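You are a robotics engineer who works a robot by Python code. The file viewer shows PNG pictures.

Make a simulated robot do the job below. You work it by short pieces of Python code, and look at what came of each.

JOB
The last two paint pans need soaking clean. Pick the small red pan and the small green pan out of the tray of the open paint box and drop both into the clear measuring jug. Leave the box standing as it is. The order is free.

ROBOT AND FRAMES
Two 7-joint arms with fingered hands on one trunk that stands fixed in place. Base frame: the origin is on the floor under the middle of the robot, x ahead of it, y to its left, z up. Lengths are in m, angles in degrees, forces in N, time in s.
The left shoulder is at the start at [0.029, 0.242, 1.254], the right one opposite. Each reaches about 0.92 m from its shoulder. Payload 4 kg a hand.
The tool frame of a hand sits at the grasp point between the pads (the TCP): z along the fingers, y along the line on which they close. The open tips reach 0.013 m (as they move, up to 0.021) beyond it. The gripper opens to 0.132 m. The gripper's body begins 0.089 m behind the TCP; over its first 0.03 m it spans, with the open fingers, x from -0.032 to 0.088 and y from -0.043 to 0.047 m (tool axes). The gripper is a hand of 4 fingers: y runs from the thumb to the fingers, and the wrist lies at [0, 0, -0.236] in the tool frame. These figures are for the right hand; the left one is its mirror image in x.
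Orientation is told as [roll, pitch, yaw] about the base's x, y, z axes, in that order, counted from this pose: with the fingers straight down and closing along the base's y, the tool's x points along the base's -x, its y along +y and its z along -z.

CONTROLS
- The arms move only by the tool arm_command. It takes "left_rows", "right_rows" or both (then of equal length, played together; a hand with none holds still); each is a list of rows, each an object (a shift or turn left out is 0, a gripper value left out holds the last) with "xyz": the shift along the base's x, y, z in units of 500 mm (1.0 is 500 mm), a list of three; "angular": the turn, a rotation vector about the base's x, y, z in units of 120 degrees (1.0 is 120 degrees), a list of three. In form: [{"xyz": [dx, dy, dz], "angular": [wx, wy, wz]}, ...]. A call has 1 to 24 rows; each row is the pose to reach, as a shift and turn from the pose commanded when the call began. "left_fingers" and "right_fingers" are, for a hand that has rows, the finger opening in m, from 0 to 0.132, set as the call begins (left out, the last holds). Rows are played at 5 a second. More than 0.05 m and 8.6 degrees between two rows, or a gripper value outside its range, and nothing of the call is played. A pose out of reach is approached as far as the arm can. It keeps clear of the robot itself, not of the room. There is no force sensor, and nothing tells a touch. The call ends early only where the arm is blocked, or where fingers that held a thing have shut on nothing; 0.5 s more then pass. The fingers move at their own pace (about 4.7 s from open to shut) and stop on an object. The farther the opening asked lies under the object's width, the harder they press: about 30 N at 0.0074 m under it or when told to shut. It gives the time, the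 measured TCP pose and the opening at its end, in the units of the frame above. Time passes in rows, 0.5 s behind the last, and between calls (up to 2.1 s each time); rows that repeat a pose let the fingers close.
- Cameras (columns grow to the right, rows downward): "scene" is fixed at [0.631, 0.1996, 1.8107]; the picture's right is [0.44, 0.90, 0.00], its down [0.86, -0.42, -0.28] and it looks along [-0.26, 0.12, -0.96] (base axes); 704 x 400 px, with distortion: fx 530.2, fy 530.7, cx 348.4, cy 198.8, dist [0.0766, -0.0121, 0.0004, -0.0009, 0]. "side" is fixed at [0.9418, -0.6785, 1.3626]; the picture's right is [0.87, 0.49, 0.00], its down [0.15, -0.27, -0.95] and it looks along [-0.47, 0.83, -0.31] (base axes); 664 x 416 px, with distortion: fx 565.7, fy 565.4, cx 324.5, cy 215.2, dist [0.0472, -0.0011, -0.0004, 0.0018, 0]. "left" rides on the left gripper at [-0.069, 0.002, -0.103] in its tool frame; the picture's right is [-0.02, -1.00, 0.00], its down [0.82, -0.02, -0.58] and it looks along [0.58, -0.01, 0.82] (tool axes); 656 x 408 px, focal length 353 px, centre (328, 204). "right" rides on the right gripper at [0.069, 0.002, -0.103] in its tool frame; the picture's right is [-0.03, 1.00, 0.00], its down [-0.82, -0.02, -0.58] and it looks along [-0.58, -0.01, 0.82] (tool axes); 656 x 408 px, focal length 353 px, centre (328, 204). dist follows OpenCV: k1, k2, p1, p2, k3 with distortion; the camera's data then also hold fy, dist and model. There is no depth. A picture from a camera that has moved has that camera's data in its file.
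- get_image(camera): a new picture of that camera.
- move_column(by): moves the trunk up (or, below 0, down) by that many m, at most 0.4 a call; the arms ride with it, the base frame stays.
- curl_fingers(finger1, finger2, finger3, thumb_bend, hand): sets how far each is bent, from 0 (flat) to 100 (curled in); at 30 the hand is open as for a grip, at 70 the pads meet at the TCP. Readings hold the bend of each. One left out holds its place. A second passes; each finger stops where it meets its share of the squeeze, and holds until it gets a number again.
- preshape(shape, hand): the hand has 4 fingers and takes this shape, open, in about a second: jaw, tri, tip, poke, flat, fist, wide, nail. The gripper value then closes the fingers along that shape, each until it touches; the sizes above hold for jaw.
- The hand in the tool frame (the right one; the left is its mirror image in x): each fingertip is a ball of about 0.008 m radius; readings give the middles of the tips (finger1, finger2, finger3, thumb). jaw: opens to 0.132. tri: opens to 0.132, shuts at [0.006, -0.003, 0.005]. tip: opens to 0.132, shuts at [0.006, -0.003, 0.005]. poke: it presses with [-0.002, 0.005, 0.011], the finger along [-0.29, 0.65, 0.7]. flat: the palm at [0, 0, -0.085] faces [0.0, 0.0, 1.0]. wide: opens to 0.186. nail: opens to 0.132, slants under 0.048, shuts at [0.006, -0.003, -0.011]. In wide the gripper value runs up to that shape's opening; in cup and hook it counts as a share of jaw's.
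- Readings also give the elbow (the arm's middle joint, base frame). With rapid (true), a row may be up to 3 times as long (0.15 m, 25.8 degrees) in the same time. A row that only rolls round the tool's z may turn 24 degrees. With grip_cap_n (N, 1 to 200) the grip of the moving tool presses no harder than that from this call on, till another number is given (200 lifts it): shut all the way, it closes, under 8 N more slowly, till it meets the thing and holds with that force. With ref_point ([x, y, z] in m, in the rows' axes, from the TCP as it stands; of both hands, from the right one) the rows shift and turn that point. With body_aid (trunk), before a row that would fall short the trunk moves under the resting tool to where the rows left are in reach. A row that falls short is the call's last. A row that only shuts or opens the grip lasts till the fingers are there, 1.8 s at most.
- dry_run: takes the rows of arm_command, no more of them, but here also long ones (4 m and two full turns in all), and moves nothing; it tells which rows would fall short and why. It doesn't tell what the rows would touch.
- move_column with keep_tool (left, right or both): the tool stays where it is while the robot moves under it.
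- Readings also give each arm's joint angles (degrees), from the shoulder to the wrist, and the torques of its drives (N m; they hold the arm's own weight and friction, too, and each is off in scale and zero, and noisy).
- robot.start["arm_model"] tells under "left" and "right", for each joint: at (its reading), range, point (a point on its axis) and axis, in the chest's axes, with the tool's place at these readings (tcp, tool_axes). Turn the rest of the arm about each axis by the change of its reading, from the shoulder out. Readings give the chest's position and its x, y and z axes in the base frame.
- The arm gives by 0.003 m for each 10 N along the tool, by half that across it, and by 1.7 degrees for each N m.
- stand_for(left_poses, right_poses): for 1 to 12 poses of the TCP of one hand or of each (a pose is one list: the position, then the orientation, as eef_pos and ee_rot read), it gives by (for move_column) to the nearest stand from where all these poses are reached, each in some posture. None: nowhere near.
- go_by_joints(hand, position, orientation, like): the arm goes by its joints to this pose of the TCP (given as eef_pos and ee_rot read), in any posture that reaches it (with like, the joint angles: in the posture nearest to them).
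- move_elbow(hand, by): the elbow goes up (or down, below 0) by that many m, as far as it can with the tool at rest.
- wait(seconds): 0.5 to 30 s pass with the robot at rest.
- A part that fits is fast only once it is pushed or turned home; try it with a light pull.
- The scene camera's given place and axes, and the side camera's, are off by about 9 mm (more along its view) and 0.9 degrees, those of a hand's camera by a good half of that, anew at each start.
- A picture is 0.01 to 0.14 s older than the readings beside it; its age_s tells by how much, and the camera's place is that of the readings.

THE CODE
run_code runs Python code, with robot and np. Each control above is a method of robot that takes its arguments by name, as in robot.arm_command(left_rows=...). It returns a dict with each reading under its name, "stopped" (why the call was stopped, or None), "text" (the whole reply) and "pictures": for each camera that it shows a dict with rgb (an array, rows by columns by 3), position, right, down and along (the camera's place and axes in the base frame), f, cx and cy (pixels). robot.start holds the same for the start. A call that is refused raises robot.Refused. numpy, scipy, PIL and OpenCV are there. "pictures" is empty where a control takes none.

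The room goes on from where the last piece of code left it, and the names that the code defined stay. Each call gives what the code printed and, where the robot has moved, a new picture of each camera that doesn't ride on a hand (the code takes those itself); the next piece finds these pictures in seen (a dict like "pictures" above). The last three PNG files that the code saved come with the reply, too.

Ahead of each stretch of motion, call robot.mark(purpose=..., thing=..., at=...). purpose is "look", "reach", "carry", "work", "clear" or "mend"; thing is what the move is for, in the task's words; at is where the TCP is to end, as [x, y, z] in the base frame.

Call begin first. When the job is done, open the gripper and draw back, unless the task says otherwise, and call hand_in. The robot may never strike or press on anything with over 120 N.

Request:
begin()

```text
The code runs in /workdir/runs/start0.
time: 0.0
left_eef_pos: [0.3186, 0.428, 1.1741]
left_ee_rot: [0.1, 0.0, 0.0]
left_width: 0.1318
left_shape: jaw
left_bend: [30.0, 30.0, 30.0, 30.0]
left_fingertips: [[-0.0179, 0.074, 0.0049], [0.018, 0.0743, 0.0051], [0.0182, -0.0738, 0.0049], [-0.0182, -0.0741, 0.0051]]
left_joint angles: [16.5, 106.3, 4.5, 123.3, 114.0, -96.9, 123.2]
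left_joint torques: [7.05, 15.24, 7.31, -2.54, 0.11, 0.0, -0.32]
left_elbow: [0.0337, 0.582, 1.3599]
right_eef_pos: [0.3987, 0.0314, 1.2213]
right_ee_rot: [0.1, 0.0, 0.0]
right_width: 0.1316
right_shape: jaw
right_bend: [30.0, 30.0, 30.0, 30.0]
right_fingertips: [[0.0173, 0.0741, 0.0052], [-0.0186, 0.074, 0.0051], [-0.0179, -0.0736, 0.0053], [0.0184, -0.0745, 0.0047]]
right_joint angles: [127.7, 12.1, -97.6, 95.6, -55.3, 87.6, 170.4]
right_joint torques: [12.45, 2.85, 5.91, -2.71, -0.09, -0.04, 0.24]
right_elbow: [0.3167, -0.2854, 1.4546]
trunk travel left (down, up): [-0.48, 0.276]
chest position: [0.0097, 0.0002, 1.2529]
chest axes: [[0.9994, 0.0002, -0.0355], [-0.0002, 1.0, -0.0001], [0.0355, 0.0001, 0.9994]]
at 0 s; pictures: scene, side
```

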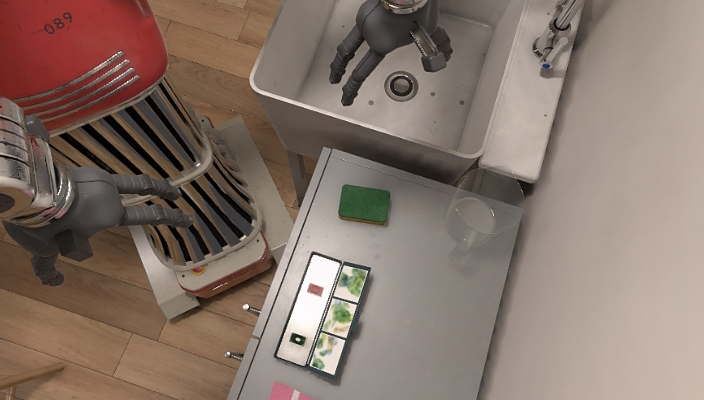

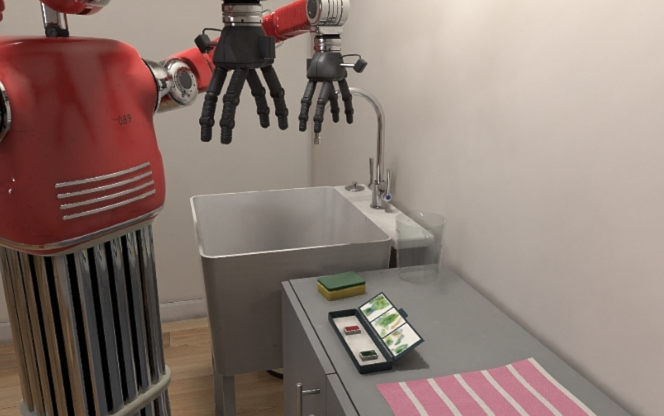

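```python
from PIL import Image
import cv2
P={}
for c in ['scene','side','left','right']:
    r=robot.get_image(camera=c)
    P[c]=r['pictures'][c]
    print(c,{k:v for k,v in P[c].items() if k!='rgb'})
def crop(p,box,s,name):
    im=Image.fromarray(p['rgb']).crop(box); im=im.resize((im.width*s,im.height*s),Image.BICUBIC); im.save(name)
crop(P['scene'],(255,235,395,395),6,'a.png')
crop(P['side'],(310,270,440,385),8,'b.png')
Image.fromarray(P['right']['rgb']).resize((1312,816),Image.BICUBIC).save('c.png')
print(robot.start['arm_model'])
```

```text
scene {'position': array([0.631 , 0.1996, 1.8107]), 'right': array([0.4385, 0.8987, 0.    ]), 'down': array([ 0.8617, -0.4204, -0.2841]), 'along': array([-0.2553,  0.1246, -0.9588]), 'f': 530.2, 'cx': 348.4, 'cy': 198.8, 'fy': 530.7, 'dist': array([ 0.0766, -0.0121,  0.0004, -0.0009,  0.    ]), 'model': 'radial', 'age_s': 0.137}
side {'position': array([ 0.9418, -0.6785,  1.3626]), 'right': array([0.8699, 0.4933, 0.    ]), 'down': array([ 0.1509, -0.2662, -0.952 ]), 'along': array([-0.4696,  0.8281, -0.306 ]), 'f': 565.7, 'cx': 324.5, 'cy': 215.2, 'fy': 565.4, 'dist': array([ 0.0472, -0.0011, -0.0004,  0.0018,  0.    ]), 'model': 'radial', 'age_s': 0.137}
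left {'position': array([0.3885, 0.4296, 1.2755]), 'right': array([ 2.550e-02, -9.997e-01, -5.000e-04]), 'down': array([-0.8152, -0.0211,  0.5788]), 'along': array([-0.5786, -0.0143, -0.8155]), 'f': 352.8, 'cx': 328.0, 'cy': 204.0, 'age_s': 0.124}
right {'position': array([0.3281, 0.0332, 1.3255]), 'right': array([0.0279, 0.9996, 0.0011]), 'down': array([ 0.8167, -0.0235,  0.5766]), 'along': array([ 0.5764, -0.0152, -0.8171]), 'f': 352.8, 'cx': 328.0, 'cy': 204.0, 'age_s': 0.111}
{'left': {'at': [16.54, 106.3, 4.47, 123.27, 114.04, -96.94, 123.25], 'range': [[-66.0, 170.0], [-23.0, 147.0], [-147.0, 147.0], [2.0, 144.0], [-164.0, 164.0], [-115.0, 115.0], [-172.0, 172.0]], 'point': [[0.0192, 0.1703, 0.0015], [0.0192, 0.2423, 0.0015], [0.0107, 0.3441, 0.03], [0.0197, 0.581, 0.1076], [0.1196, 0.5485, 0.1363], [0.3027, 0.4275, 0.1696], [0.3046, 0.4275, 0.1146]], 'axis': [[0.0, -1.0, -0.0001], [0.9585, 0.0, 0.2853], [0.0801, -0.9598, -0.2691], [0.3477, 0.2799, -0.8948], [-0.8249, 0.5449, -0.1501], [-0.5486, -0.8359, -0.0194], [-0.0353, 0.0, 0.9994]], 'slides': [False, False, False, False, False, False, False], 'tcp': [0.311, 0.4275, -0.0666], 'tool_axes': [[-0.9994, 0.0008, -0.0353], [0.0008, 1.0, 0.0], [0.0353, 0.0, -0.9994]]}, 'right': {'at': [127.7, 12.12, -97.58, 95.62, -55.28, 87.57, 170.4], 'range': [[-66.0, 170.0], [-23.0, 147.0], [-147.0, 147.0], [2.0, 144.0], [-164.0, 164.0], [-115.0, 115.0], [-172.0, 172.0]], 'point': [[0.0192, -0.1705, 0.0015], [0.0192, -0.2425, 0.0015], [0.1012, -0.2647, 0.0649], [0.3001, -0.2868, 0.2138], [0.3422, -0.1874, 0.2285], [0.3796, 0.0312, 0.2206], [0.3816, 0.0312, 0.1656]], 'axis': [[0.0, -1.0, -0.0001], [0.612, 0.0, -0.7908], [0.7732, -0.2099, 0.5984], [-0.5848, 0.129, 0.8009], [0.1684, 0.9851, -0.0357], [-0.9853, 0.1672, -0.0352], [0.0358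, 0.0007, -0.9994]], 'slides': [False, False, False, False, False, False, False], 'tcp': [0.3881, 0.0314, -0.0156], 'tool_axes': [[-0.9994, 0.0005, -0.0358], [0.0005, 1.0, 0.0007], [0.0358, 0.0007, -0.9994]]}}
at 0 s; pictures: a.png, b.png, c.png
```

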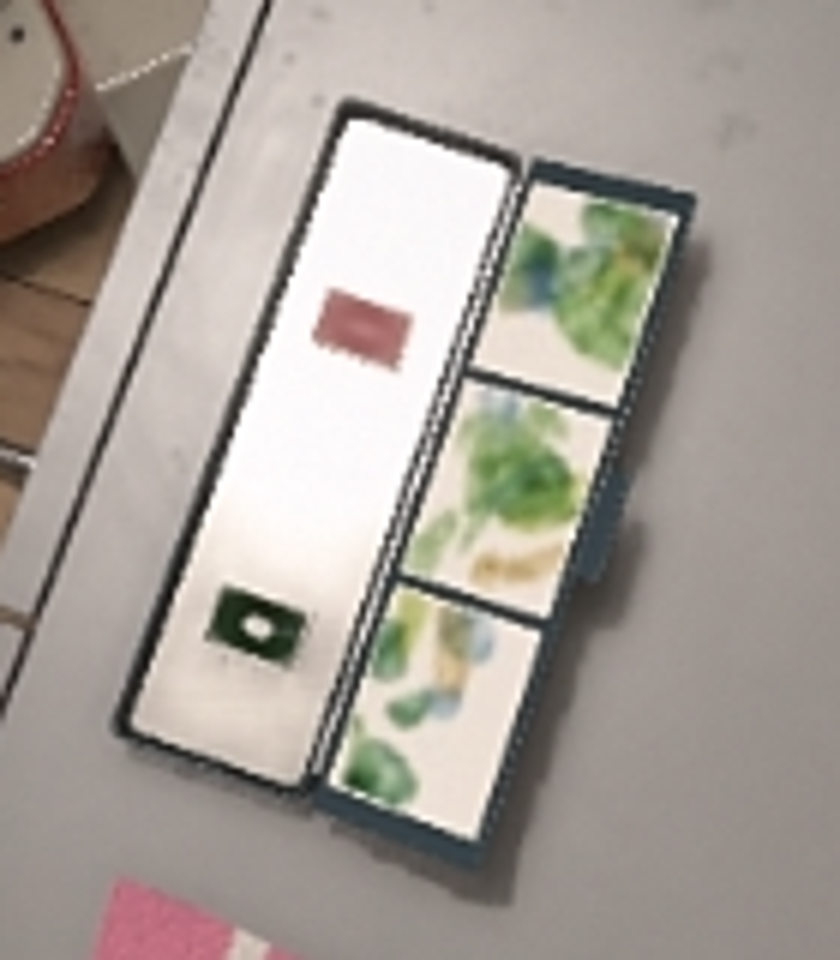

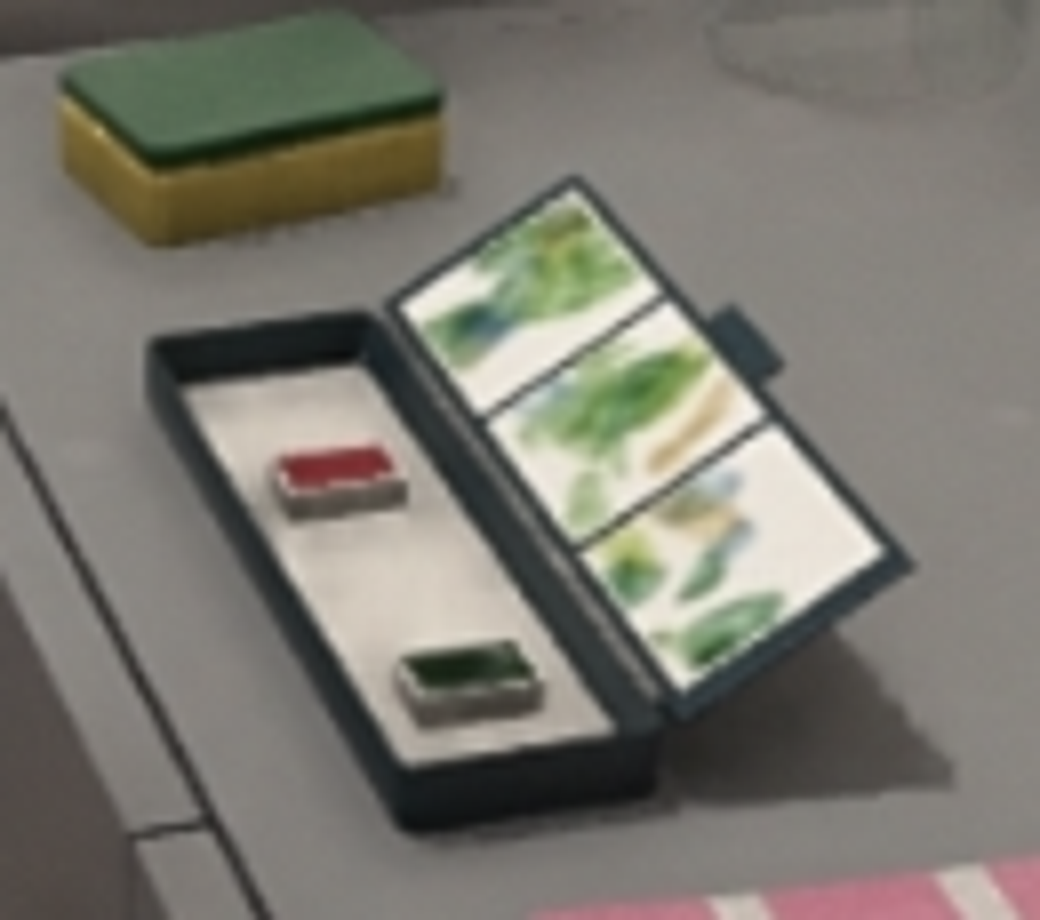

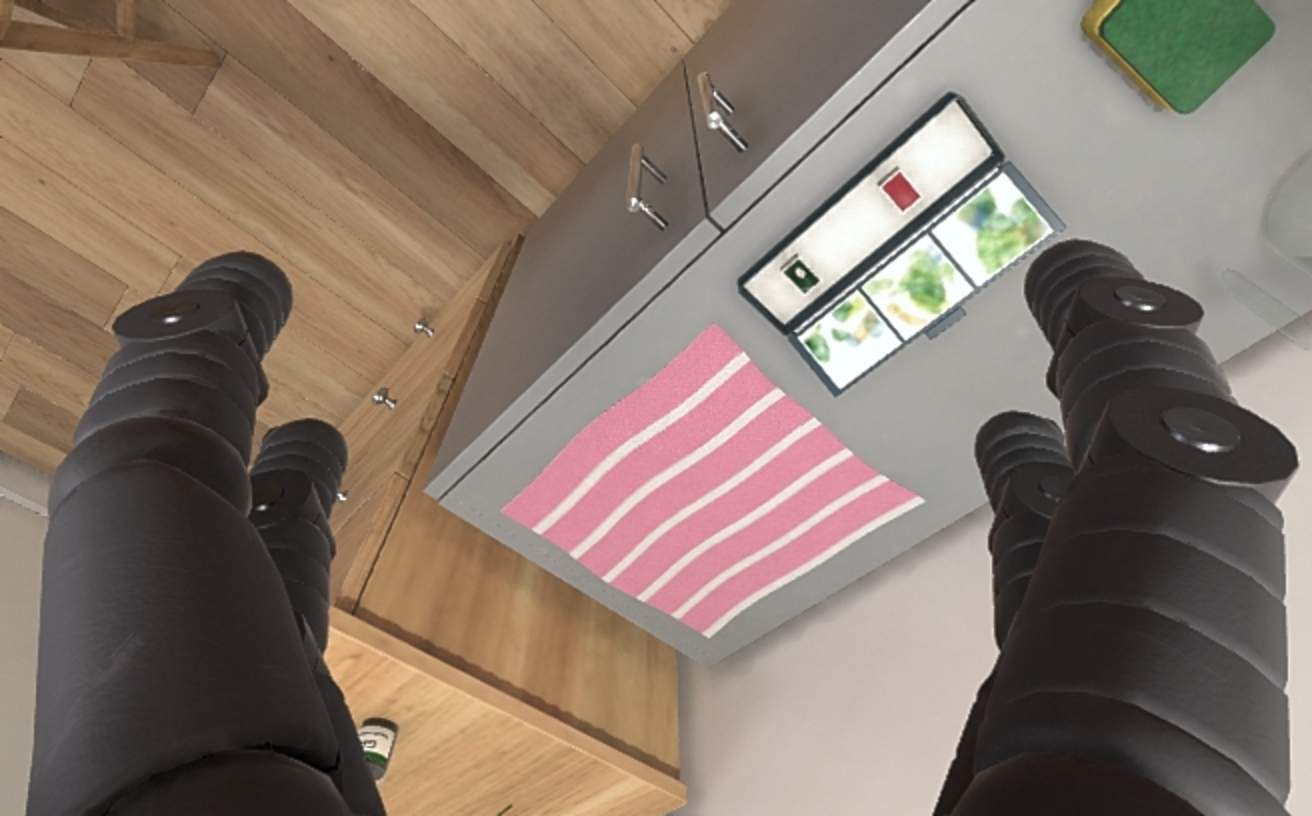

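```python
def ray(p,u,v):
    if 'dist' in p:
        K=np.array([[p['f'],0,p['cx']],[0,p['fy'],p['cy']],[0,0,1]])
        x,y=cv2.undistortPoints(np.array([[[u,v]]],float),K,np.array(p['dist']))[0,0]
    else:
        x=(u-p['cx'])/p['f'];y=(v-p['cy'])/p['f']
    d=np.array(p['along'])+x*np.array(p['right'])+y*np.array(p['down'])
    return np.array(p['position']),d/np.linalg.norm(d)
def proj(p,X):
    X=np.atleast_2d(np.array(X,float))
    R=np.array([p['right'],p['down'],p['along']]); c=(X-p['position'])@R.T
    K=np.array([[p['f'],0,p['cx']],[0,p.get('fy',p['f']),p['cy']],[0,0,1]])
    return cv2.projectPoints(c,np.zeros(3),np.zeros(3),K,np.array(p.get('dist',np.zeros(5))))[0][:,0]
def tri(rs):
    A=np.zeros((3,3));b=np.zeros(3)
    for o,d in rs:
        M=np.eye(3)-np.outer(d,d);A+=M;b+=M@o
    X=np.linalg.solve(A,b)
    return X,[round(float(np.linalg.norm(np.cross(X-o,d))),4) for o,d in rs]
def onz(p,u,v,z):
    o,d=ray(p,u,v);return o+d*(z-o[2])/d[2]
np.set_printoptions(precision=4,suppress=True)
sc=lambda u,v:(255+(u+.5)/6-.5,235+(v+.5)/6-.5)
sd=lambda u,v:(310+(u+.5)/8-.5,270+(v+.5)/8-.5)
rc=lambda u,v:((u+.5)/2-.5,(v+.5)/2-.5)
F={'red':((363,329),(336,465),(900,190)),
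'green':((257,626),(467,665),(801,275)),
'tray_fl':((343,100),(148,340),(955,92)),
'tray_fr':((524,160),(372,312),(1004,158)),
'tray_nl':((113,732),(400,780),(738,286)),
'tray_nr':((308,797),(660,738),(786,333)),
'lid_f':((696,196),(577,175),(1066,227)),
'lid_n':((483,866),(914,568),(836,397))}
for k,(a,b,c) in F.items():
    rs=[ray(P['scene'],*sc(*a)),ray(P['side'],*sd(*b)),ray(P['right'],*rc(*c))]
    print(k,*tri(rs),tri(rs[:2])[0],tri(rs[1:])[0])
crop(P['scene'],(420,150,550,280),7,'a.png')
crop(P['side'],(370,190,480,300),8,'b.png')
Image.fromarray(P['left']['rgb']).resize((1312,816),Image.BICUBIC).save('c.png')
```

```text
red [0.4991 0.2012 0.8178] [0.0053, 0.0039, 0.004] [0.5007 0.1979 0.819 ] [0.4999 0.207  0.8134]
green [0.5648 0.136  0.8165] [0.0056, 0.0041, 0.0041] [0.5665 0.1324 0.8187] [0.5658 0.1413 0.8125]
tray_fl [0.4329 0.2251 0.8237] [0.005, 0.0043, 0.0034] [0.4345 0.2223 0.8247] [0.4334 0.2309 0.8191]
tray_fr [0.4757 0.2676 0.824 ] [0.0052, 0.0042, 0.0036] [0.4765 0.265  0.824 ] [0.4769 0.2737 0.8194]
tray_nl [0.5728 0.0864 0.8172] [0.0063, 0.0037, 0.0051] [0.5748 0.082  0.8202] [0.5734 0.092  0.8131]
tray_nr [0.6152 0.1288 0.8174] [0.0046, 0.0033, 0.0034] [0.6165 0.1259 0.8192] [0.6164 0.1331 0.8143]
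lid_f [0.514  0.3072 0.8556] [0.0056, 0.0046, 0.0035] [0.5144 0.305  0.855 ] [0.516  0.3137 0.8512]
lid_n [0.6559 0.1679 0.8514] [0.0051, 0.0044, 0.0028] [0.6567 0.1655 0.8524] [0.6583 0.1722 0.8484]
at 0 s; pictures: a.png, b.png, c.png
```

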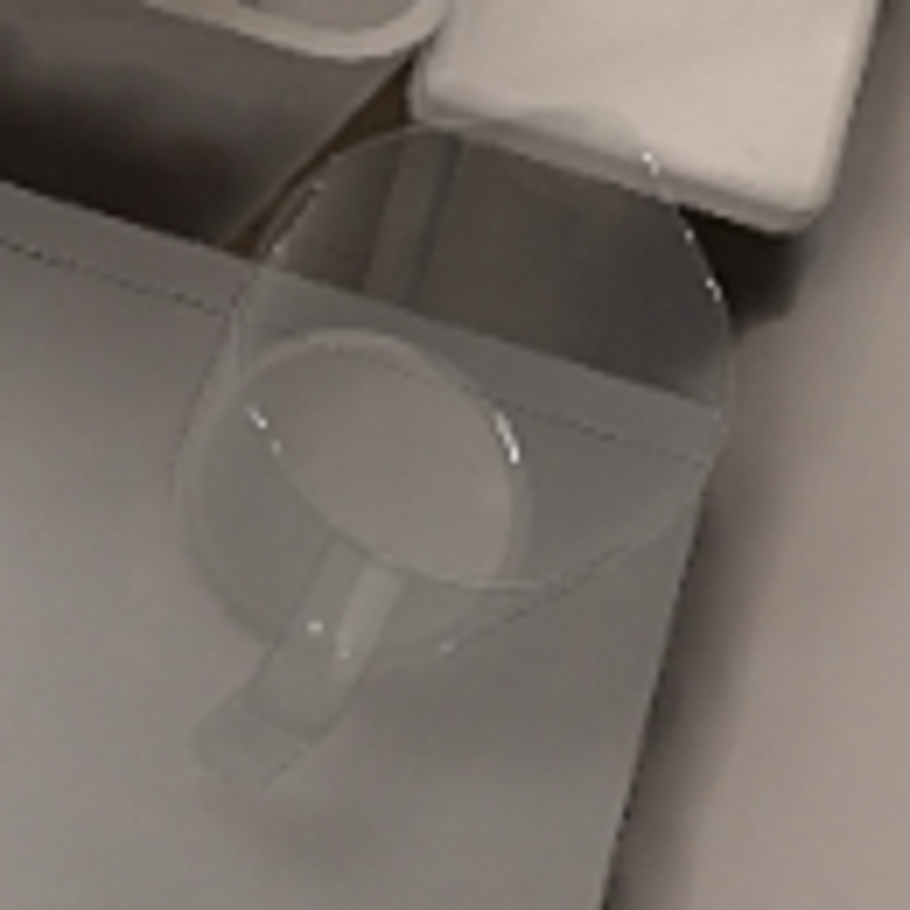

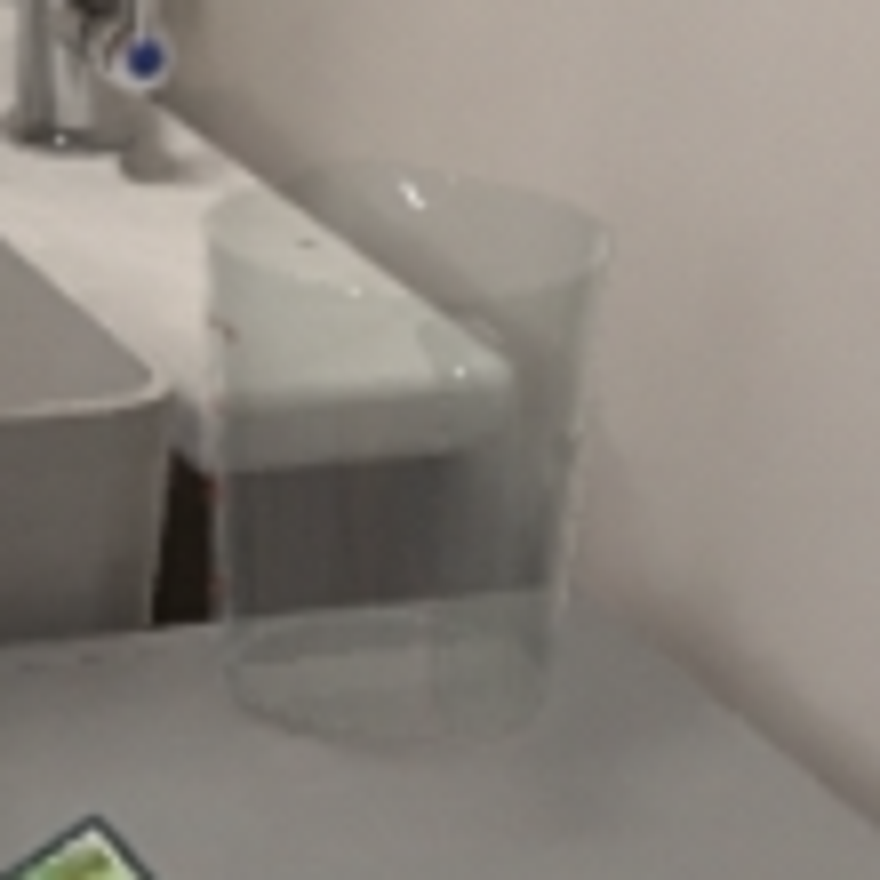

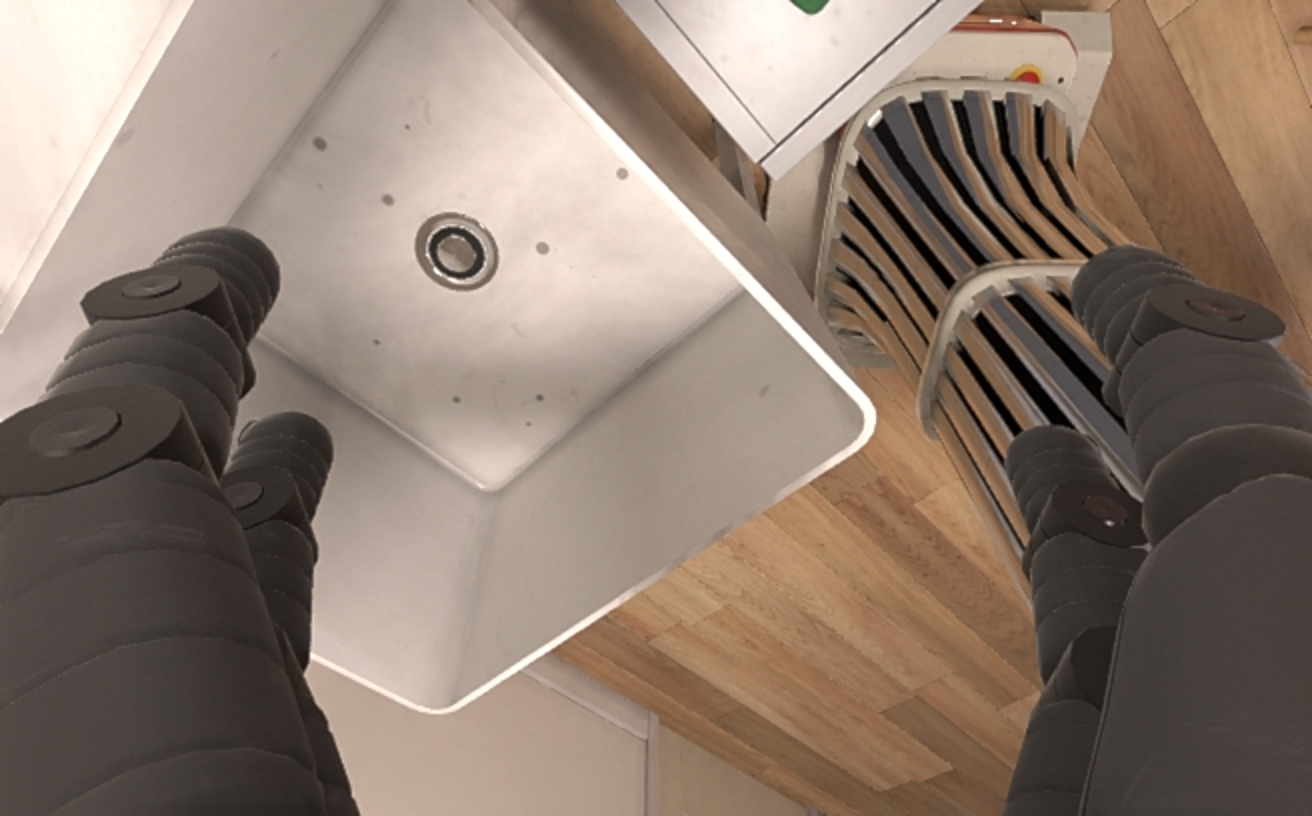

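```python
sj=lambda u,v:(420+(u+.5)/7-.5,150+(v+.5)/7-.5)
dj=lambda u,v:(370+(u+.5)/8-.5,190+(v+.5)/8-.5)
print('jug base',tri([ray(P['scene'],*sj(355,497)),ray(P['side'],*dj(388,685))]))
print('jug rim',tri([ray(P['scene'],*sj(482,355)),ray(P['side'],*dj(407,237))]))
for uv in [(235,330),(732,370),(490,587),(440,127)]: print(onz(P['scene'],*sj(*uv),0.94))
for uv in [(180,490),(528,505),(360,330),(370,665)]: print(onz(P['scene'],*sj(*uv),0.80))
print('red corners')
for uv in [(332,288),(414,314),(397,370),(312,341)]: print(onz(P['scene'],*sc(*uv),0.817))
print('green corners')
for uv in [(226,585),(309,612),(290,667),(205,638)]: print(onz(P['scene'],*sc(*uv),0.817))
print('table corner',tri([ray(P['scene'],324,148),ray(P['side'],282,282),ray(P['left'],*rc(775,180))]))
print('wall',onz(P['scene'],523,208,0.8),onz(P['scene'],479,398,0.8))
print(robot.stand_for(left_poses=[[0.5,0.2,0.82,0,0,45],[0.565,0.136,0.82,0,0,45],[0.52,0.53,1.0,0,0,45],[0.52,0.53,0.9,0,0,45]]))
```

```text
jug base (array([0.5123, 0.5257, 0.806 ]), [0.0054, 0.0054])
jug rim (array([0.5119, 0.5243, 0.9486]), [0.0048, 0.0048])
[0.4744 0.4754 0.94  ]
[0.5357 0.578  0.94  ]
[0.5569 0.4985 0.94  ]
[0.4506 0.5464 0.94  ]
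[0.4833 0.4831 0.8   ]
[0.5293 0.5678 0.8   ]
[0.4646 0.5514 0.8   ]
[0.5496 0.5058 0.8   ]
red corners
[0.4811 0.193  0.817 ]
[0.4996 0.2125 0.817 ]
[0.5127 0.2005 0.817 ]
[0.4932 0.1807 0.817 ]
green corners
[0.5477 0.1273 0.817 ]
[0.5658 0.1465 0.817 ]
[0.5777 0.1349 0.817 ]
[0.5589 0.1155 0.817 ]
table corner (array([0.2429, 0.3413, 0.7986]), [0.0075, 0.004, 0.0053])
wall [0.5291 0.6309 0.8   ] [0.7925 0.3777 0.8   ]
{'stopped': None, 'text': 'by: -0.1', 'by': -0.1, 'pictures': {}}
at 0 s; pictures: scene, side
```

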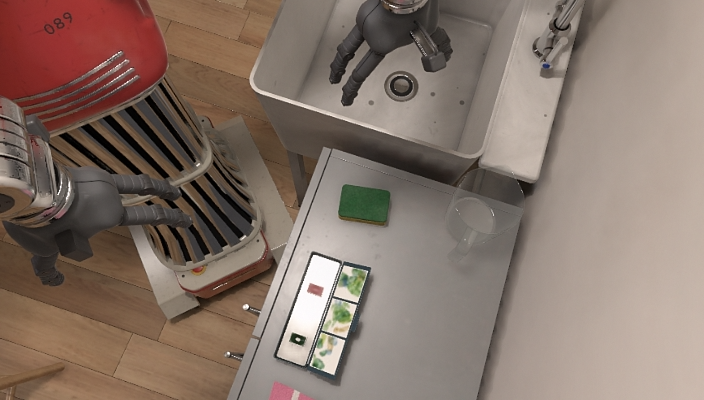

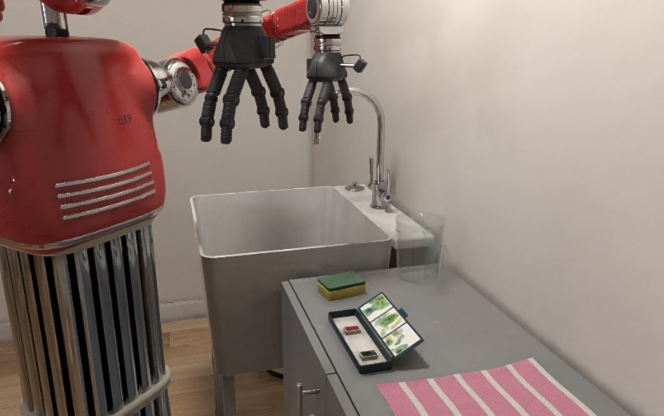

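```python
from scipy.spatial.transform import Rotation as Rot
p0=np.array(robot.start['left_eef_pos'])
def row(p,yaw,base=p0,y0=0): return {'xyz':list((np.array(p)-base)/0.5),'angular':[0,0,(yaw-y0)/120]}
for yaw in (-135,45):
    rows=[row([0.5,0.2,0.93],yaw),row([0.5,0.2,0.81],yaw),row([0.5,0.2,0.93],yaw),row([0.512,0.525,1.0],yaw),row([0.512,0.525,0.92],yaw),row([0.512,0.525,1.0],yaw),row([0.565,0.136,0.93],yaw),row([0.565,0.136,0.81],yaw)]
    try: print(yaw,robot.dry_run(left_rows=rows)['text'])
    except Exception as e: print(e)
    print(robot.stand_for(left_poses=[[0.5,0.2,0.81,0,0,yaw],[0.565,0.136,0.81,0,0,yaw],[0.512,0.525,1.0,0,0,yaw],[0.512,0.525,0.92,0,0,yaw]])['text'])
crop(P['side'],(180,0,400,160),5,'a.png')
crop(P['scene'],(300,0,480,120),6,'b.png')
```

```text
-135 left hand would fall short: row 1, 2, 3, 7, 8 (row 1: joint 1, 2 at its end (1 is at the shoulder); short by 0.005 m and 1.0 degrees; another posture of the arm reaches the last pose; with body_aid the robot looks for a place from which the rows are in reach)
left fingertips at the last pose, as now bent (base frame): [[0.604, 0.071, 0.806], [0.63, 0.096, 0.806], [0.525, 0.201, 0.806], [0.5, 0.175, 0.806]]
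by: -0.1
45 left hand would fall short: row 1, 2, 3, 4, 7, 8 (row 1: joint 2, 7 at its end (1 is at the shoulder); short by 0.085 m and 11.0 degrees; another posture of the arm reaches the last pose; with body_aid the robot looks for a place from which the rows are in reach)
left fingertips at the last pose, as now bent (base frame): [[0.525, 0.201, 0.806], [0.5, 0.175, 0.806], [0.604, 0.071, 0.806], [0.63, 0.096, 0.806]]
by: -0.1
at 0 s; pictures: scene, side, a.png, b.png
```

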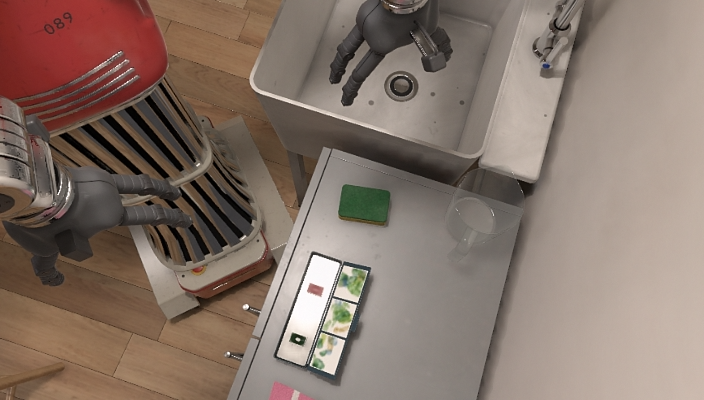

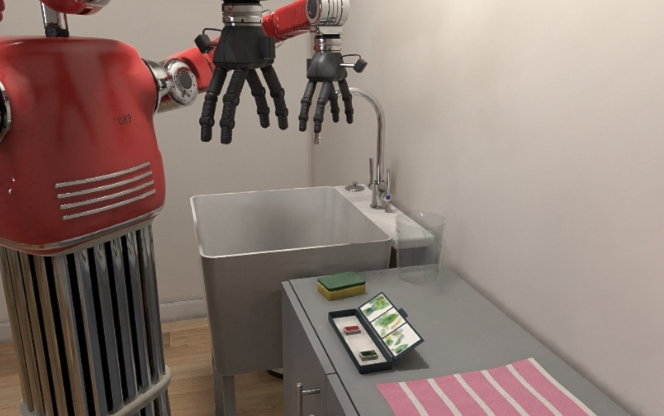

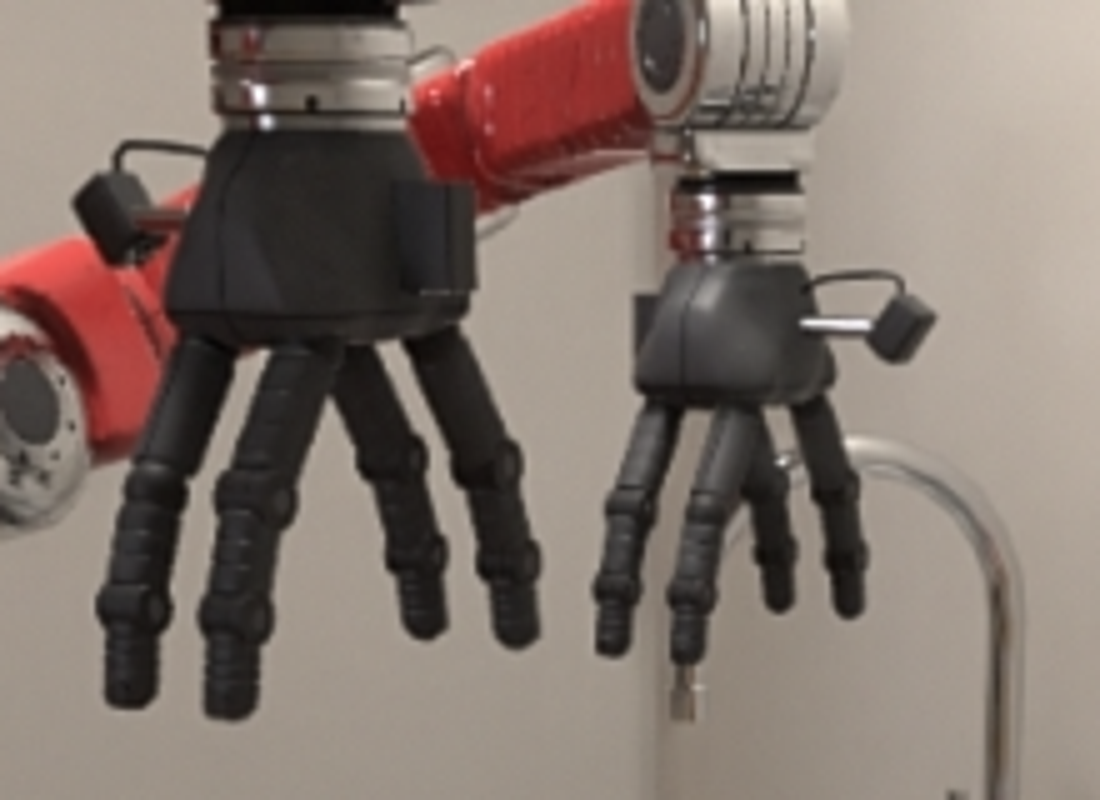

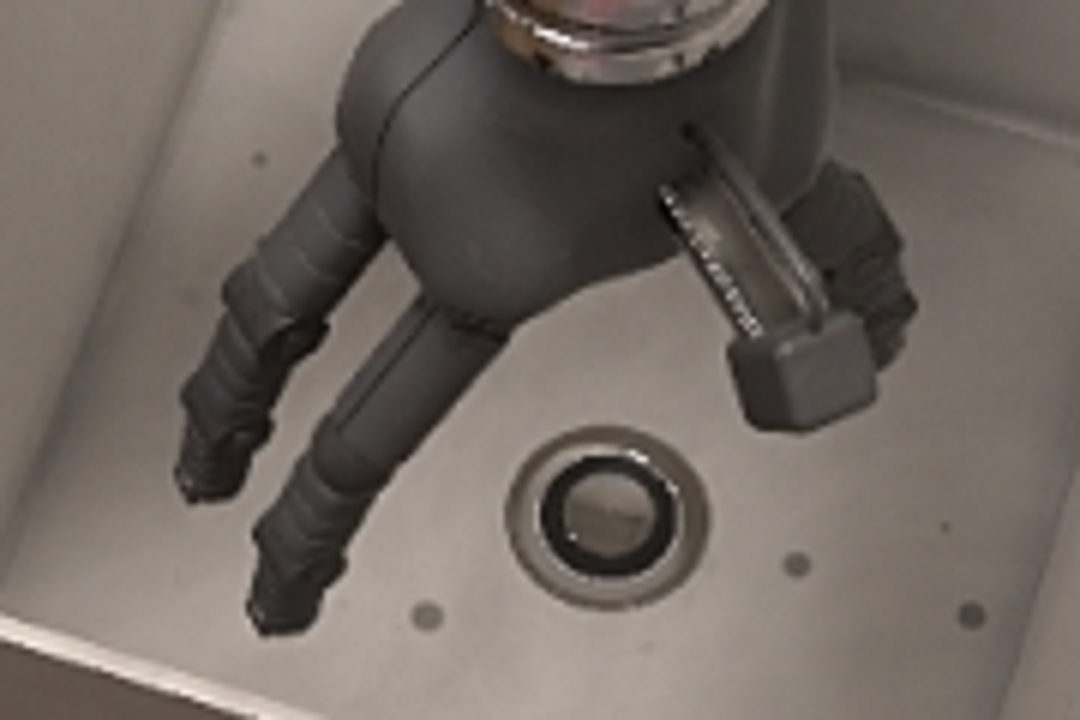

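```python
from scipy.optimize import least_squares
AM=robot.start['arm_model']
CP=np.array(robot.start['chest position']);CA=np.array(robot.start['chest axes']).T
def fk(q,hand='left',dz=0,allp=False):
    m=AM[hand];R=np.eye(3);t=np.zeros(3);pts=[]
    for i in range(7):
        p=np.array(m['point'][i]);a=np.array(m['axis'][i]);a=a/np.linalg.norm(a)
        pts.append(R@p+t)
        Ri=Rot.from_rotvec(a*np.radians(q[i]-m['at'][i])).as_matrix()
        t=R@(p-Ri@p)+t;R=R@Ri
    pos=CP+[0,0,dz]+CA@(R@np.array(m['tcp'])+t);Rt=CA@R@np.array(m['tool_axes']).T
    if allp: return pos,Rt,[CP+[0,0,dz]+CA@p for p in pts]
    return pos,Rt
R0=np.diag([-1.,1,-1])
def Rof(rpy): return Rot.from_euler('xyz',rpy,degrees=True).as_matrix()@R0
rng=np.array(AM['left']['range'])
def ik(p,rpy,q0,dz=0):
    Rt=Rof(rpy)
    def f(q):
        a,b=fk(q,'left',dz);return np.r_[(a-p)*100,Rot.from_matrix(b@Rt.T).as_rotvec()*30,(q-q0)*1e-4]
    s=least_squares(f,np.clip(q0,rng[:,0]+1,rng[:,1]-1),bounds=(rng[:,0],rng[:,1]),max_nfev=60)
    return s.x,np.linalg.norm(s.fun[:6])
print(fk(AM['left']['at'],allp=True))
rs=np.random.RandomState(0)
for dz in (0,-0.1):
  for name,p in [('green',[0.565,0.136,0.81]),('jug',[0.512,0.525,0.98])]:
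    sols=[]
    for i in range(30):
        q,e=ik(np.array(p),[0,0,-135],rs.uniform(rng[:,0],rng[:,1])*0.8,dz)
        if e<0.02: sols.append((min((q-rng[:,0]).min(),(rng[:,1]-q).min()),q))
    sols.sort(key=lambda s:-s[0])
    print(dz,name)
    for m,q in sols[:10]: print('  ',round(m),q.round(0),fk(q,'left',dz,True)[2][3])
```

```text
(array([0.3181, 0.4278, 1.1753]), array([[-1.0001,  0.0006, -0.0002],
       [ 0.0006,  1.    , -0.0001],
       [ 0.0002, -0.0001, -1.0001]]), [array([0.0289, 0.1705, 1.2537]), array([0.0289, 0.2425, 1.2537]), array([0.0214, 0.3443, 1.2825]), array([0.0331, 0.5812, 1.3597]), array([0.134 , 0.5487, 1.3848]), array([0.3182, 0.4278, 1.4116]), array([0.3181, 0.4278, 1.3566])])
0 green
   42 [ 74.  24. -95.  73.  78. -73.   6.] [0.3469 0.3589 1.1474]
   37 [ 69.  24. -87.  73.  72. -78.   5.] [0.3383 0.3594 1.125 ]
   30 [ 62.  23. -74.  73.  63. -85.   2.] [0.3243 0.3539 1.0914]
   29 [  87.   21. -118.   73.   94.  -60.    7.] [0.3667 0.3412 1.2077]
   28 [ 59.  22. -70.  73.  60. -87.   1.] [0.3192 0.3503 1.0802]
   24 [ 55.  20. -61.  73.  53. -91.  -2.] [0.3087 0.3401 1.0583]
   19 [ 50.  17. -51.  73.  45. -96.  -6.] [0.2966 0.3239 1.0353]
   19 [ 49.  17. -51.  73.  45. -96.  -6.] [0.2963 0.3234 1.0347]
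   11 [  41.    8.  -31.   73.   25. -104.  -18.] [0.2716 0.2735 0.9965]
   10 [  39.    4.  -26.   73.   19. -105.  -21.] [0.2655 0.2567 0.9895]
0 jug
   25 [ 89.  68. -92.  80. -90.  85. 147.] [0.1871 0.5601 1.2442]
   25 [ 77.  68. -76.  80.  84. -90. -34.] [0.186  0.559  1.2203]
   21 [113.   0. 126.  80.  60.  61.  70.] [0.3661 0.2696 1.3612]
   17 [-49. 128.  17.  80. 125. -59. -42.] [0.2234 0.515  1.3715]
   16 [-50. 127.  20.  80. 122. -60. -41.] [0.2204 0.5193 1.3662]
   16 [ 79.  -7.  78.  80. 104.  98.  64.] [0.3761 0.2286 1.1814]
   16 [ 95.  -7. 100.  80.  85.  81.  63.] [0.3833 0.2276 1.2666]
   16 [ 81.  -7.  80.  80. 103.  96.  64.] [0.3775 0.2272 1.1888]
   15 [  91.   -8.   95.   80.  -90.  -85. -117.] [0.3833 0.2249 1.2456]
   15 [84. -8. 85. 80. 98. 92. 63.] [0.3805 0.2247 1.2083]
-0.1 green
   41 [  90.   27. -105.   81.   91.  -74.   10.] [0.3582 0.3738 1.1367]
   28 [ 77.  28. -84.  81.  77. -87.   8.] [0.3461 0.3788 1.0714]
   24 [ 72.  27. -77.  81.  72. -91.   7.] [0.341  0.3754 1.0493]
   21 [ 69.  26. -71.  81.  68. -94.   6.] [0.3369 0.3711 1.0331]
   20 [ 68.  26. -71.  81.  68. -95.   6.] [0.3363 0.3703 1.0306]
   19 [ 67.  25. -68.  81.  66. -96.   5.] [0.3345 0.3681 1.0241]
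   17 [ 65.  24. -64.  81.  63. -98.   4.] [0.3313 0.3635 1.0127]
   12 [  60.   22.  -56.   81.   57. -103.    1.] [0.3242 0.3511 0.9894]
   9 [  57.   20.  -51.   81.   52. -106.   -1.] [0.319  0.3403 0.974 ]
   2 [  91.   26. -107.   81.  -88.   73. -170.] [0.3587 0.373  1.1403]
-0.1 jug
   23 [-41. 124.  27.  79. 119. -75. -40.] [0.1918 0.5285 1.2865]
   22 [-41. 125.  25.  79. 120. -74. -40.] [0.1928 0.5258 1.291 ]
   22 [-40. 125.  24.  79. -60.  74. 140.] [0.1931 0.5247 1.2929]
   20 [105.  68. -99.  79. -86.  95. 146.] [0.1871 0.5585 1.1868]
   18 [114.  -5. 112.  79.  64.  77.  68.] [0.361  0.2407 1.2789]
   17 [-37. 130.  15.  79. -52.  69. 136.] [0.1999 0.508  1.3157]
   17 [-49. 118.  43.  79. 109. -82. -36.] [0.1867 0.5449 1.2517]
   17 [110.  -6. 105.  79.  70.  81.  66.] [0.369  0.2325 1.2549]
   14 [  91.   68.  -79.   79.   88. -101.  -34.] [0.1911 0.5582 1.1578]
   11 [-36. 136.   6.  79. -43.  64. 132.] [0.2096 0.4866 1.3373]
at 0 s; pictures: none, as the robot has not moved
```

```python
qh,e=ik(np.array([0.503,0.207,0.93]),[0,0,-135],np.array([85,33,-95,85,85,-80,0.]))
print(qh,e)
q0=np.array(AM['left']['at'])
for s in np.linspace(0,1,11):
    a,b,pts=fk(q0+(qh-q0)*s,allp=True);print(round(s,1),a,'cam',a+b@[-0.08,0,-0.11],'wr',pts[5],'el',pts[3])
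print('faucet',tri([ray(P['scene'],546,67),ray(P['side'],388,197)]))
robot.mark(purpose='reach',thing='small red pan',at=[0.503,0.207,0.93])
r=robot.preshape(shape='nail',hand='left');print(r['text'])
L=robot.get_image(camera='left')['pictures']['left'];S=robot.get_image(camera='side')['pictures']['side']
crop(L,(0,0,656,408),2,'a.png');crop(S,(280,20,390,160),6,'b.png')
```

```text
[ 85.6358  43.3326 -95.5026 100.3354  83.6078 -81.1555  12.717 ] 8.840416706160361e-07
0.0 [0.3181 0.4278 1.1753] cam [0.3981 0.4277 1.2852] wr [0.3182 0.4278 1.4116] el [0.0331 0.5812 1.3597]
0.1 [0.3322 0.4338 1.1428] cam [0.41   0.4331 1.2544] wr [0.3292 0.4568 1.378 ] el [0.036  0.5912 1.3193]
0.2 [0.3496 0.4288 1.108 ] cam [0.4237 0.4247 1.2219] wr [0.3456 0.4718 1.3404] el [0.048  0.5959 1.2806]
0.3 [0.3695 0.4129 1.0733] cam [0.4382 0.4028 1.1903] wr [0.367  0.4719 1.3022] el [0.0685 0.5951 1.2458]
0.4 [0.391  0.3875 1.0408] cam [0.4513 0.3692 1.1614] wr [0.3921 0.4574 1.2666] el [0.096  0.5891 1.2169]
0.5 [0.4124 0.355  1.012 ] cam [0.4609 0.3271 1.136 ] wr [0.4187 0.4299 1.2361] el [0.129  0.578  1.1954]
0.6 [0.4325 0.3185 0.9874] cam [0.4654 0.2809 1.1139] wr [0.4442 0.3919 1.2118] el [0.1656 0.5622 1.1825]
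0.7 [0.4507 0.2819 0.967 ] cam [0.4642 0.2353 1.0941] wr [0.4663 0.3468 1.1937] el [0.2035 0.5423 1.1787]
0.8 [0.4674 0.249  0.9505] cam [0.4586 0.1956 1.0753] wr [0.4835 0.2984 1.181 ] el [0.2407 0.5187 1.184 ]
0.9 [0.4841 0.2231 0.9379] cam [0.4513 0.1662 1.057 ] wr [0.4955 0.2505 1.1723] el [0.2752 0.492  1.1981]
1.0 [0.503 0.207 0.93 ] cam [0.4464 0.1504 1.04  ] wr [0.503  0.207  1.1664] el [0.3051 0.4628 1.2199]
faucet (array([0.3287, 0.7614, 0.9179]), [0.0043, 0.0043])
time: 0.9
left_eef_pos: [0.3186, 0.4285, 1.1723]
left_ee_rot: [0.1, 0.1, 0.0]
left_width: 0.1318
left_shape: nail
left_bend: [30.0, 30.0, 30.0, 30.0]
left_fingertips: [[-0.0179, 0.074, 0.0049], [0.018, 0.0743, 0.0051], [0.0182, -0.0738, 0.0049], [-0.0182, -0.0741, 0.0051]]
left_joint angles: [16.7, 106.2, 4.3, 123.2, 114.0, -97.0, 123.2]
left_joint torques: [6.54, 14.91, 7.34, -2.44, 0.1, 0.01, -0.34]
left_elbow: [0.0337, 0.5808, 1.359]
right_eef_pos: [0.3979, 0.0325, 1.2211]
right_ee_rot: [0.1, 0.1, 0.0]
right_width: 0.1316
right_shape: jaw
right_bend: [30.0, 30.0, 30.0, 30.0]
right_fingertips: [[0.0173, 0.0741, 0.0052], [-0.0186, 0.074, 0.0051], [-0.0179, -0.0736, 0.0053], [0.0184, -0.0745, 0.0047]]
right_joint angles: [127.7, 12.0, -97.6, 95.6, -55.3, 87.6, 170.4]
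right_joint torques: [12.59, 2.92, 5.74, -2.53, -0.09, -0.05, 0.32]
right_elbow: [0.3161, -0.2858, 1.4567]
trunk travel left (down, up): [-0.48, 0.276]
chest position: [0.0097, 0.0002, 1.2529]
chest axes: [[0.9994, 0.0002, -0.0355], [-0.0002, 1.0, -0.0001], [0.0355, 0.0001, 0.9994]]
at 1 s; pictures: scene, side, a.png, b.png
```

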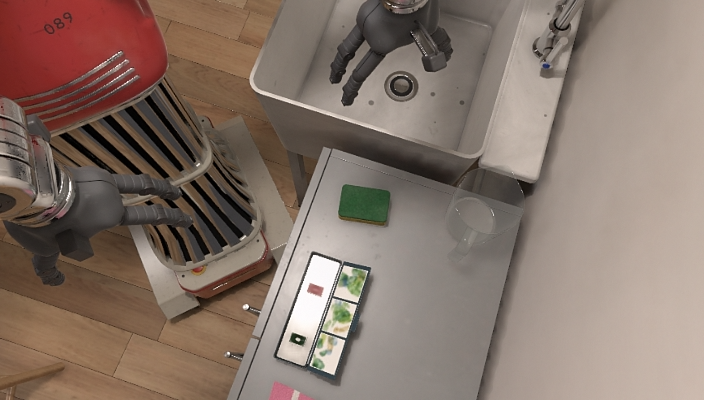

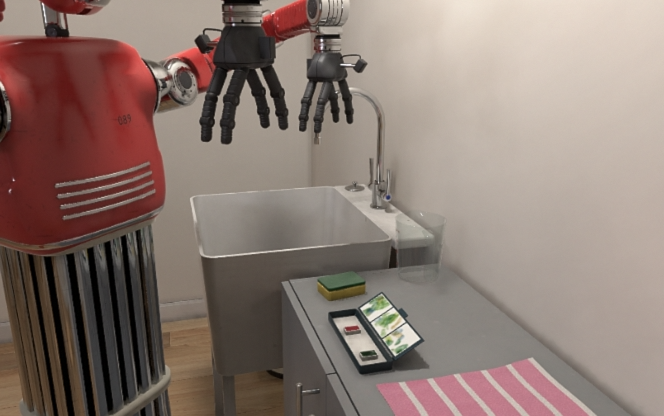

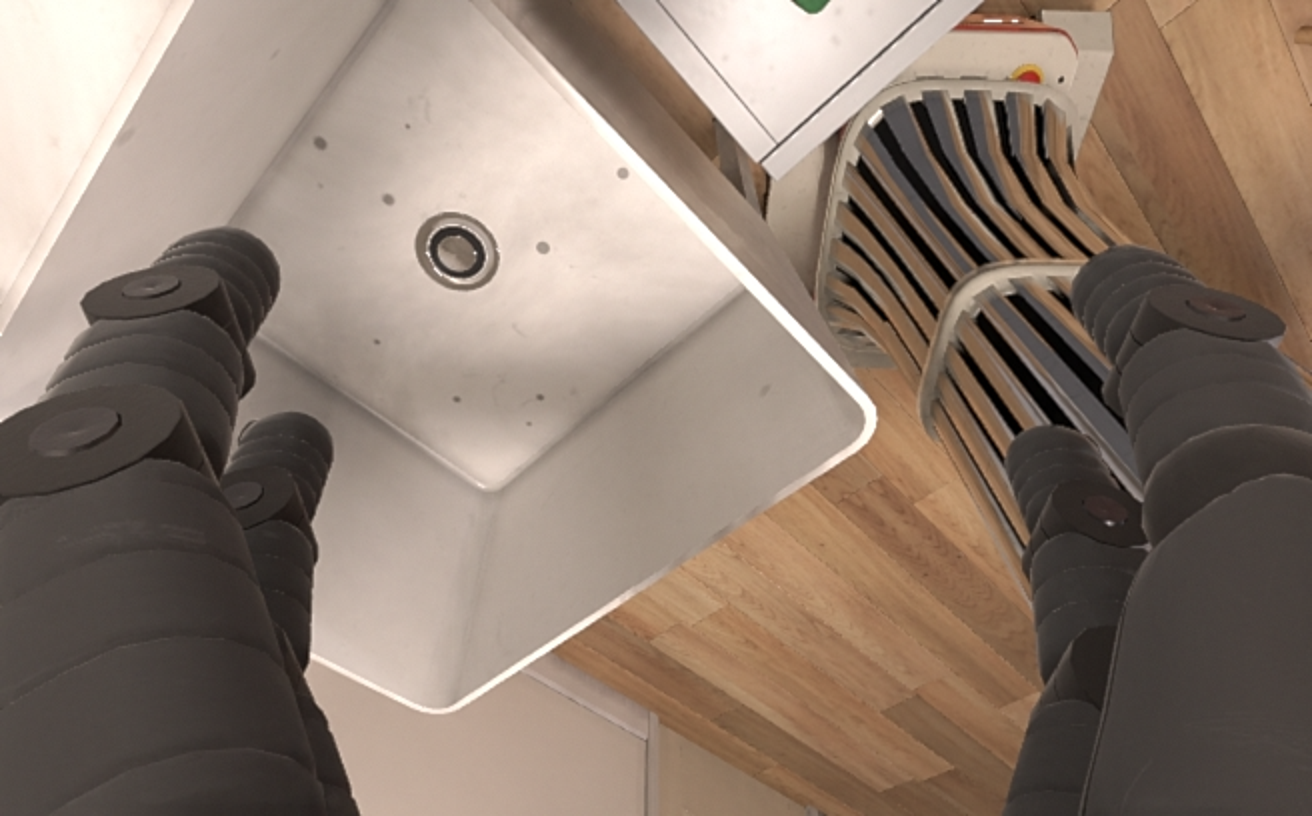

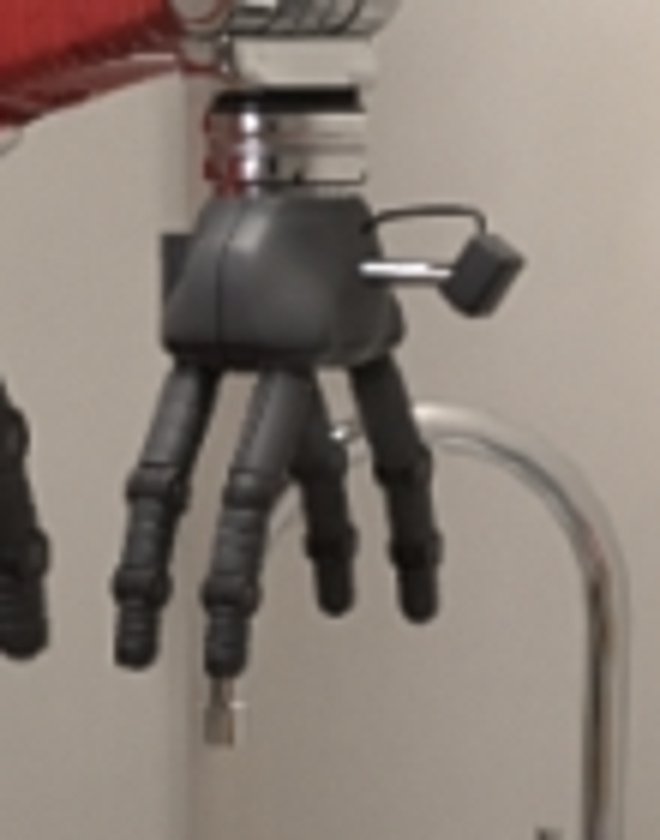

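```python
def show(r):
    print({k:r[k] for k in r if k.startswith('left_') or k in('stopped','time','chest position')})
robot.mark(purpose='reach',thing='small red pan',at=[0.505,0.208,0.96])
r=robot.go_by_joints(hand='left',position=[0.505,0.208,0.96],orientation=[0,0,-135],like=[88,44,-97,101,85,-82,13])
show(r)
H=[]
def snap():
    d={c:robot.get_image(camera=c)['pictures'][c] for c in ('left','right','side','scene')};d['r']=r;H.append(d);return d
d=snap()
crop(d['left'],(0,0,656,408),2,'a.png');crop(d['right'],(0,0,656,408),2,'b.png')
print({k:v for k,v in d['left'].items() if k!='rgb'})
```

```text
{'stopped': None, 'time': 5.0, 'left_eef_pos': [0.5071, 0.2076, 0.9589], 'left_ee_rot': [0.1, -0.2, -135.0], 'left_width': 0.1318, 'left_shape': 'nail', 'left_bend': [30.0, 30.0, 30.0, 30.0], 'left_fingertips': [[-0.0179, 0.074, 0.0049], [0.018, 0.0743, 0.0051], [0.0182, -0.0738, 0.0049], [-0.0182, -0.0741, 0.0051]], 'left_joint angles': [87.5, 44.0, -93.0, 101.1, 85.7, -84.4, 12.5], 'left_joint torques': [20.84, -1.73, 8.94, 0.42, 0.21, -0.17, -0.34], 'left_elbow': [0.3026, 0.4645, 1.2266], 'chest position': [0.0096, -0.0003, 1.2533]}
{'position': array([0.4577, 0.1587, 1.0606]), 'right': array([-0.7268,  0.6869, -0.0026]), 'down': array([0.5607, 0.5955, 0.5754]), 'along': array([ 0.3967,  0.4168, -0.8179]), 'f': 352.8, 'cx': 328.0, 'cy': 204.0, 'age_s': 0.135}
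at 5 s; pictures: scene, side, a.png, b.png
```

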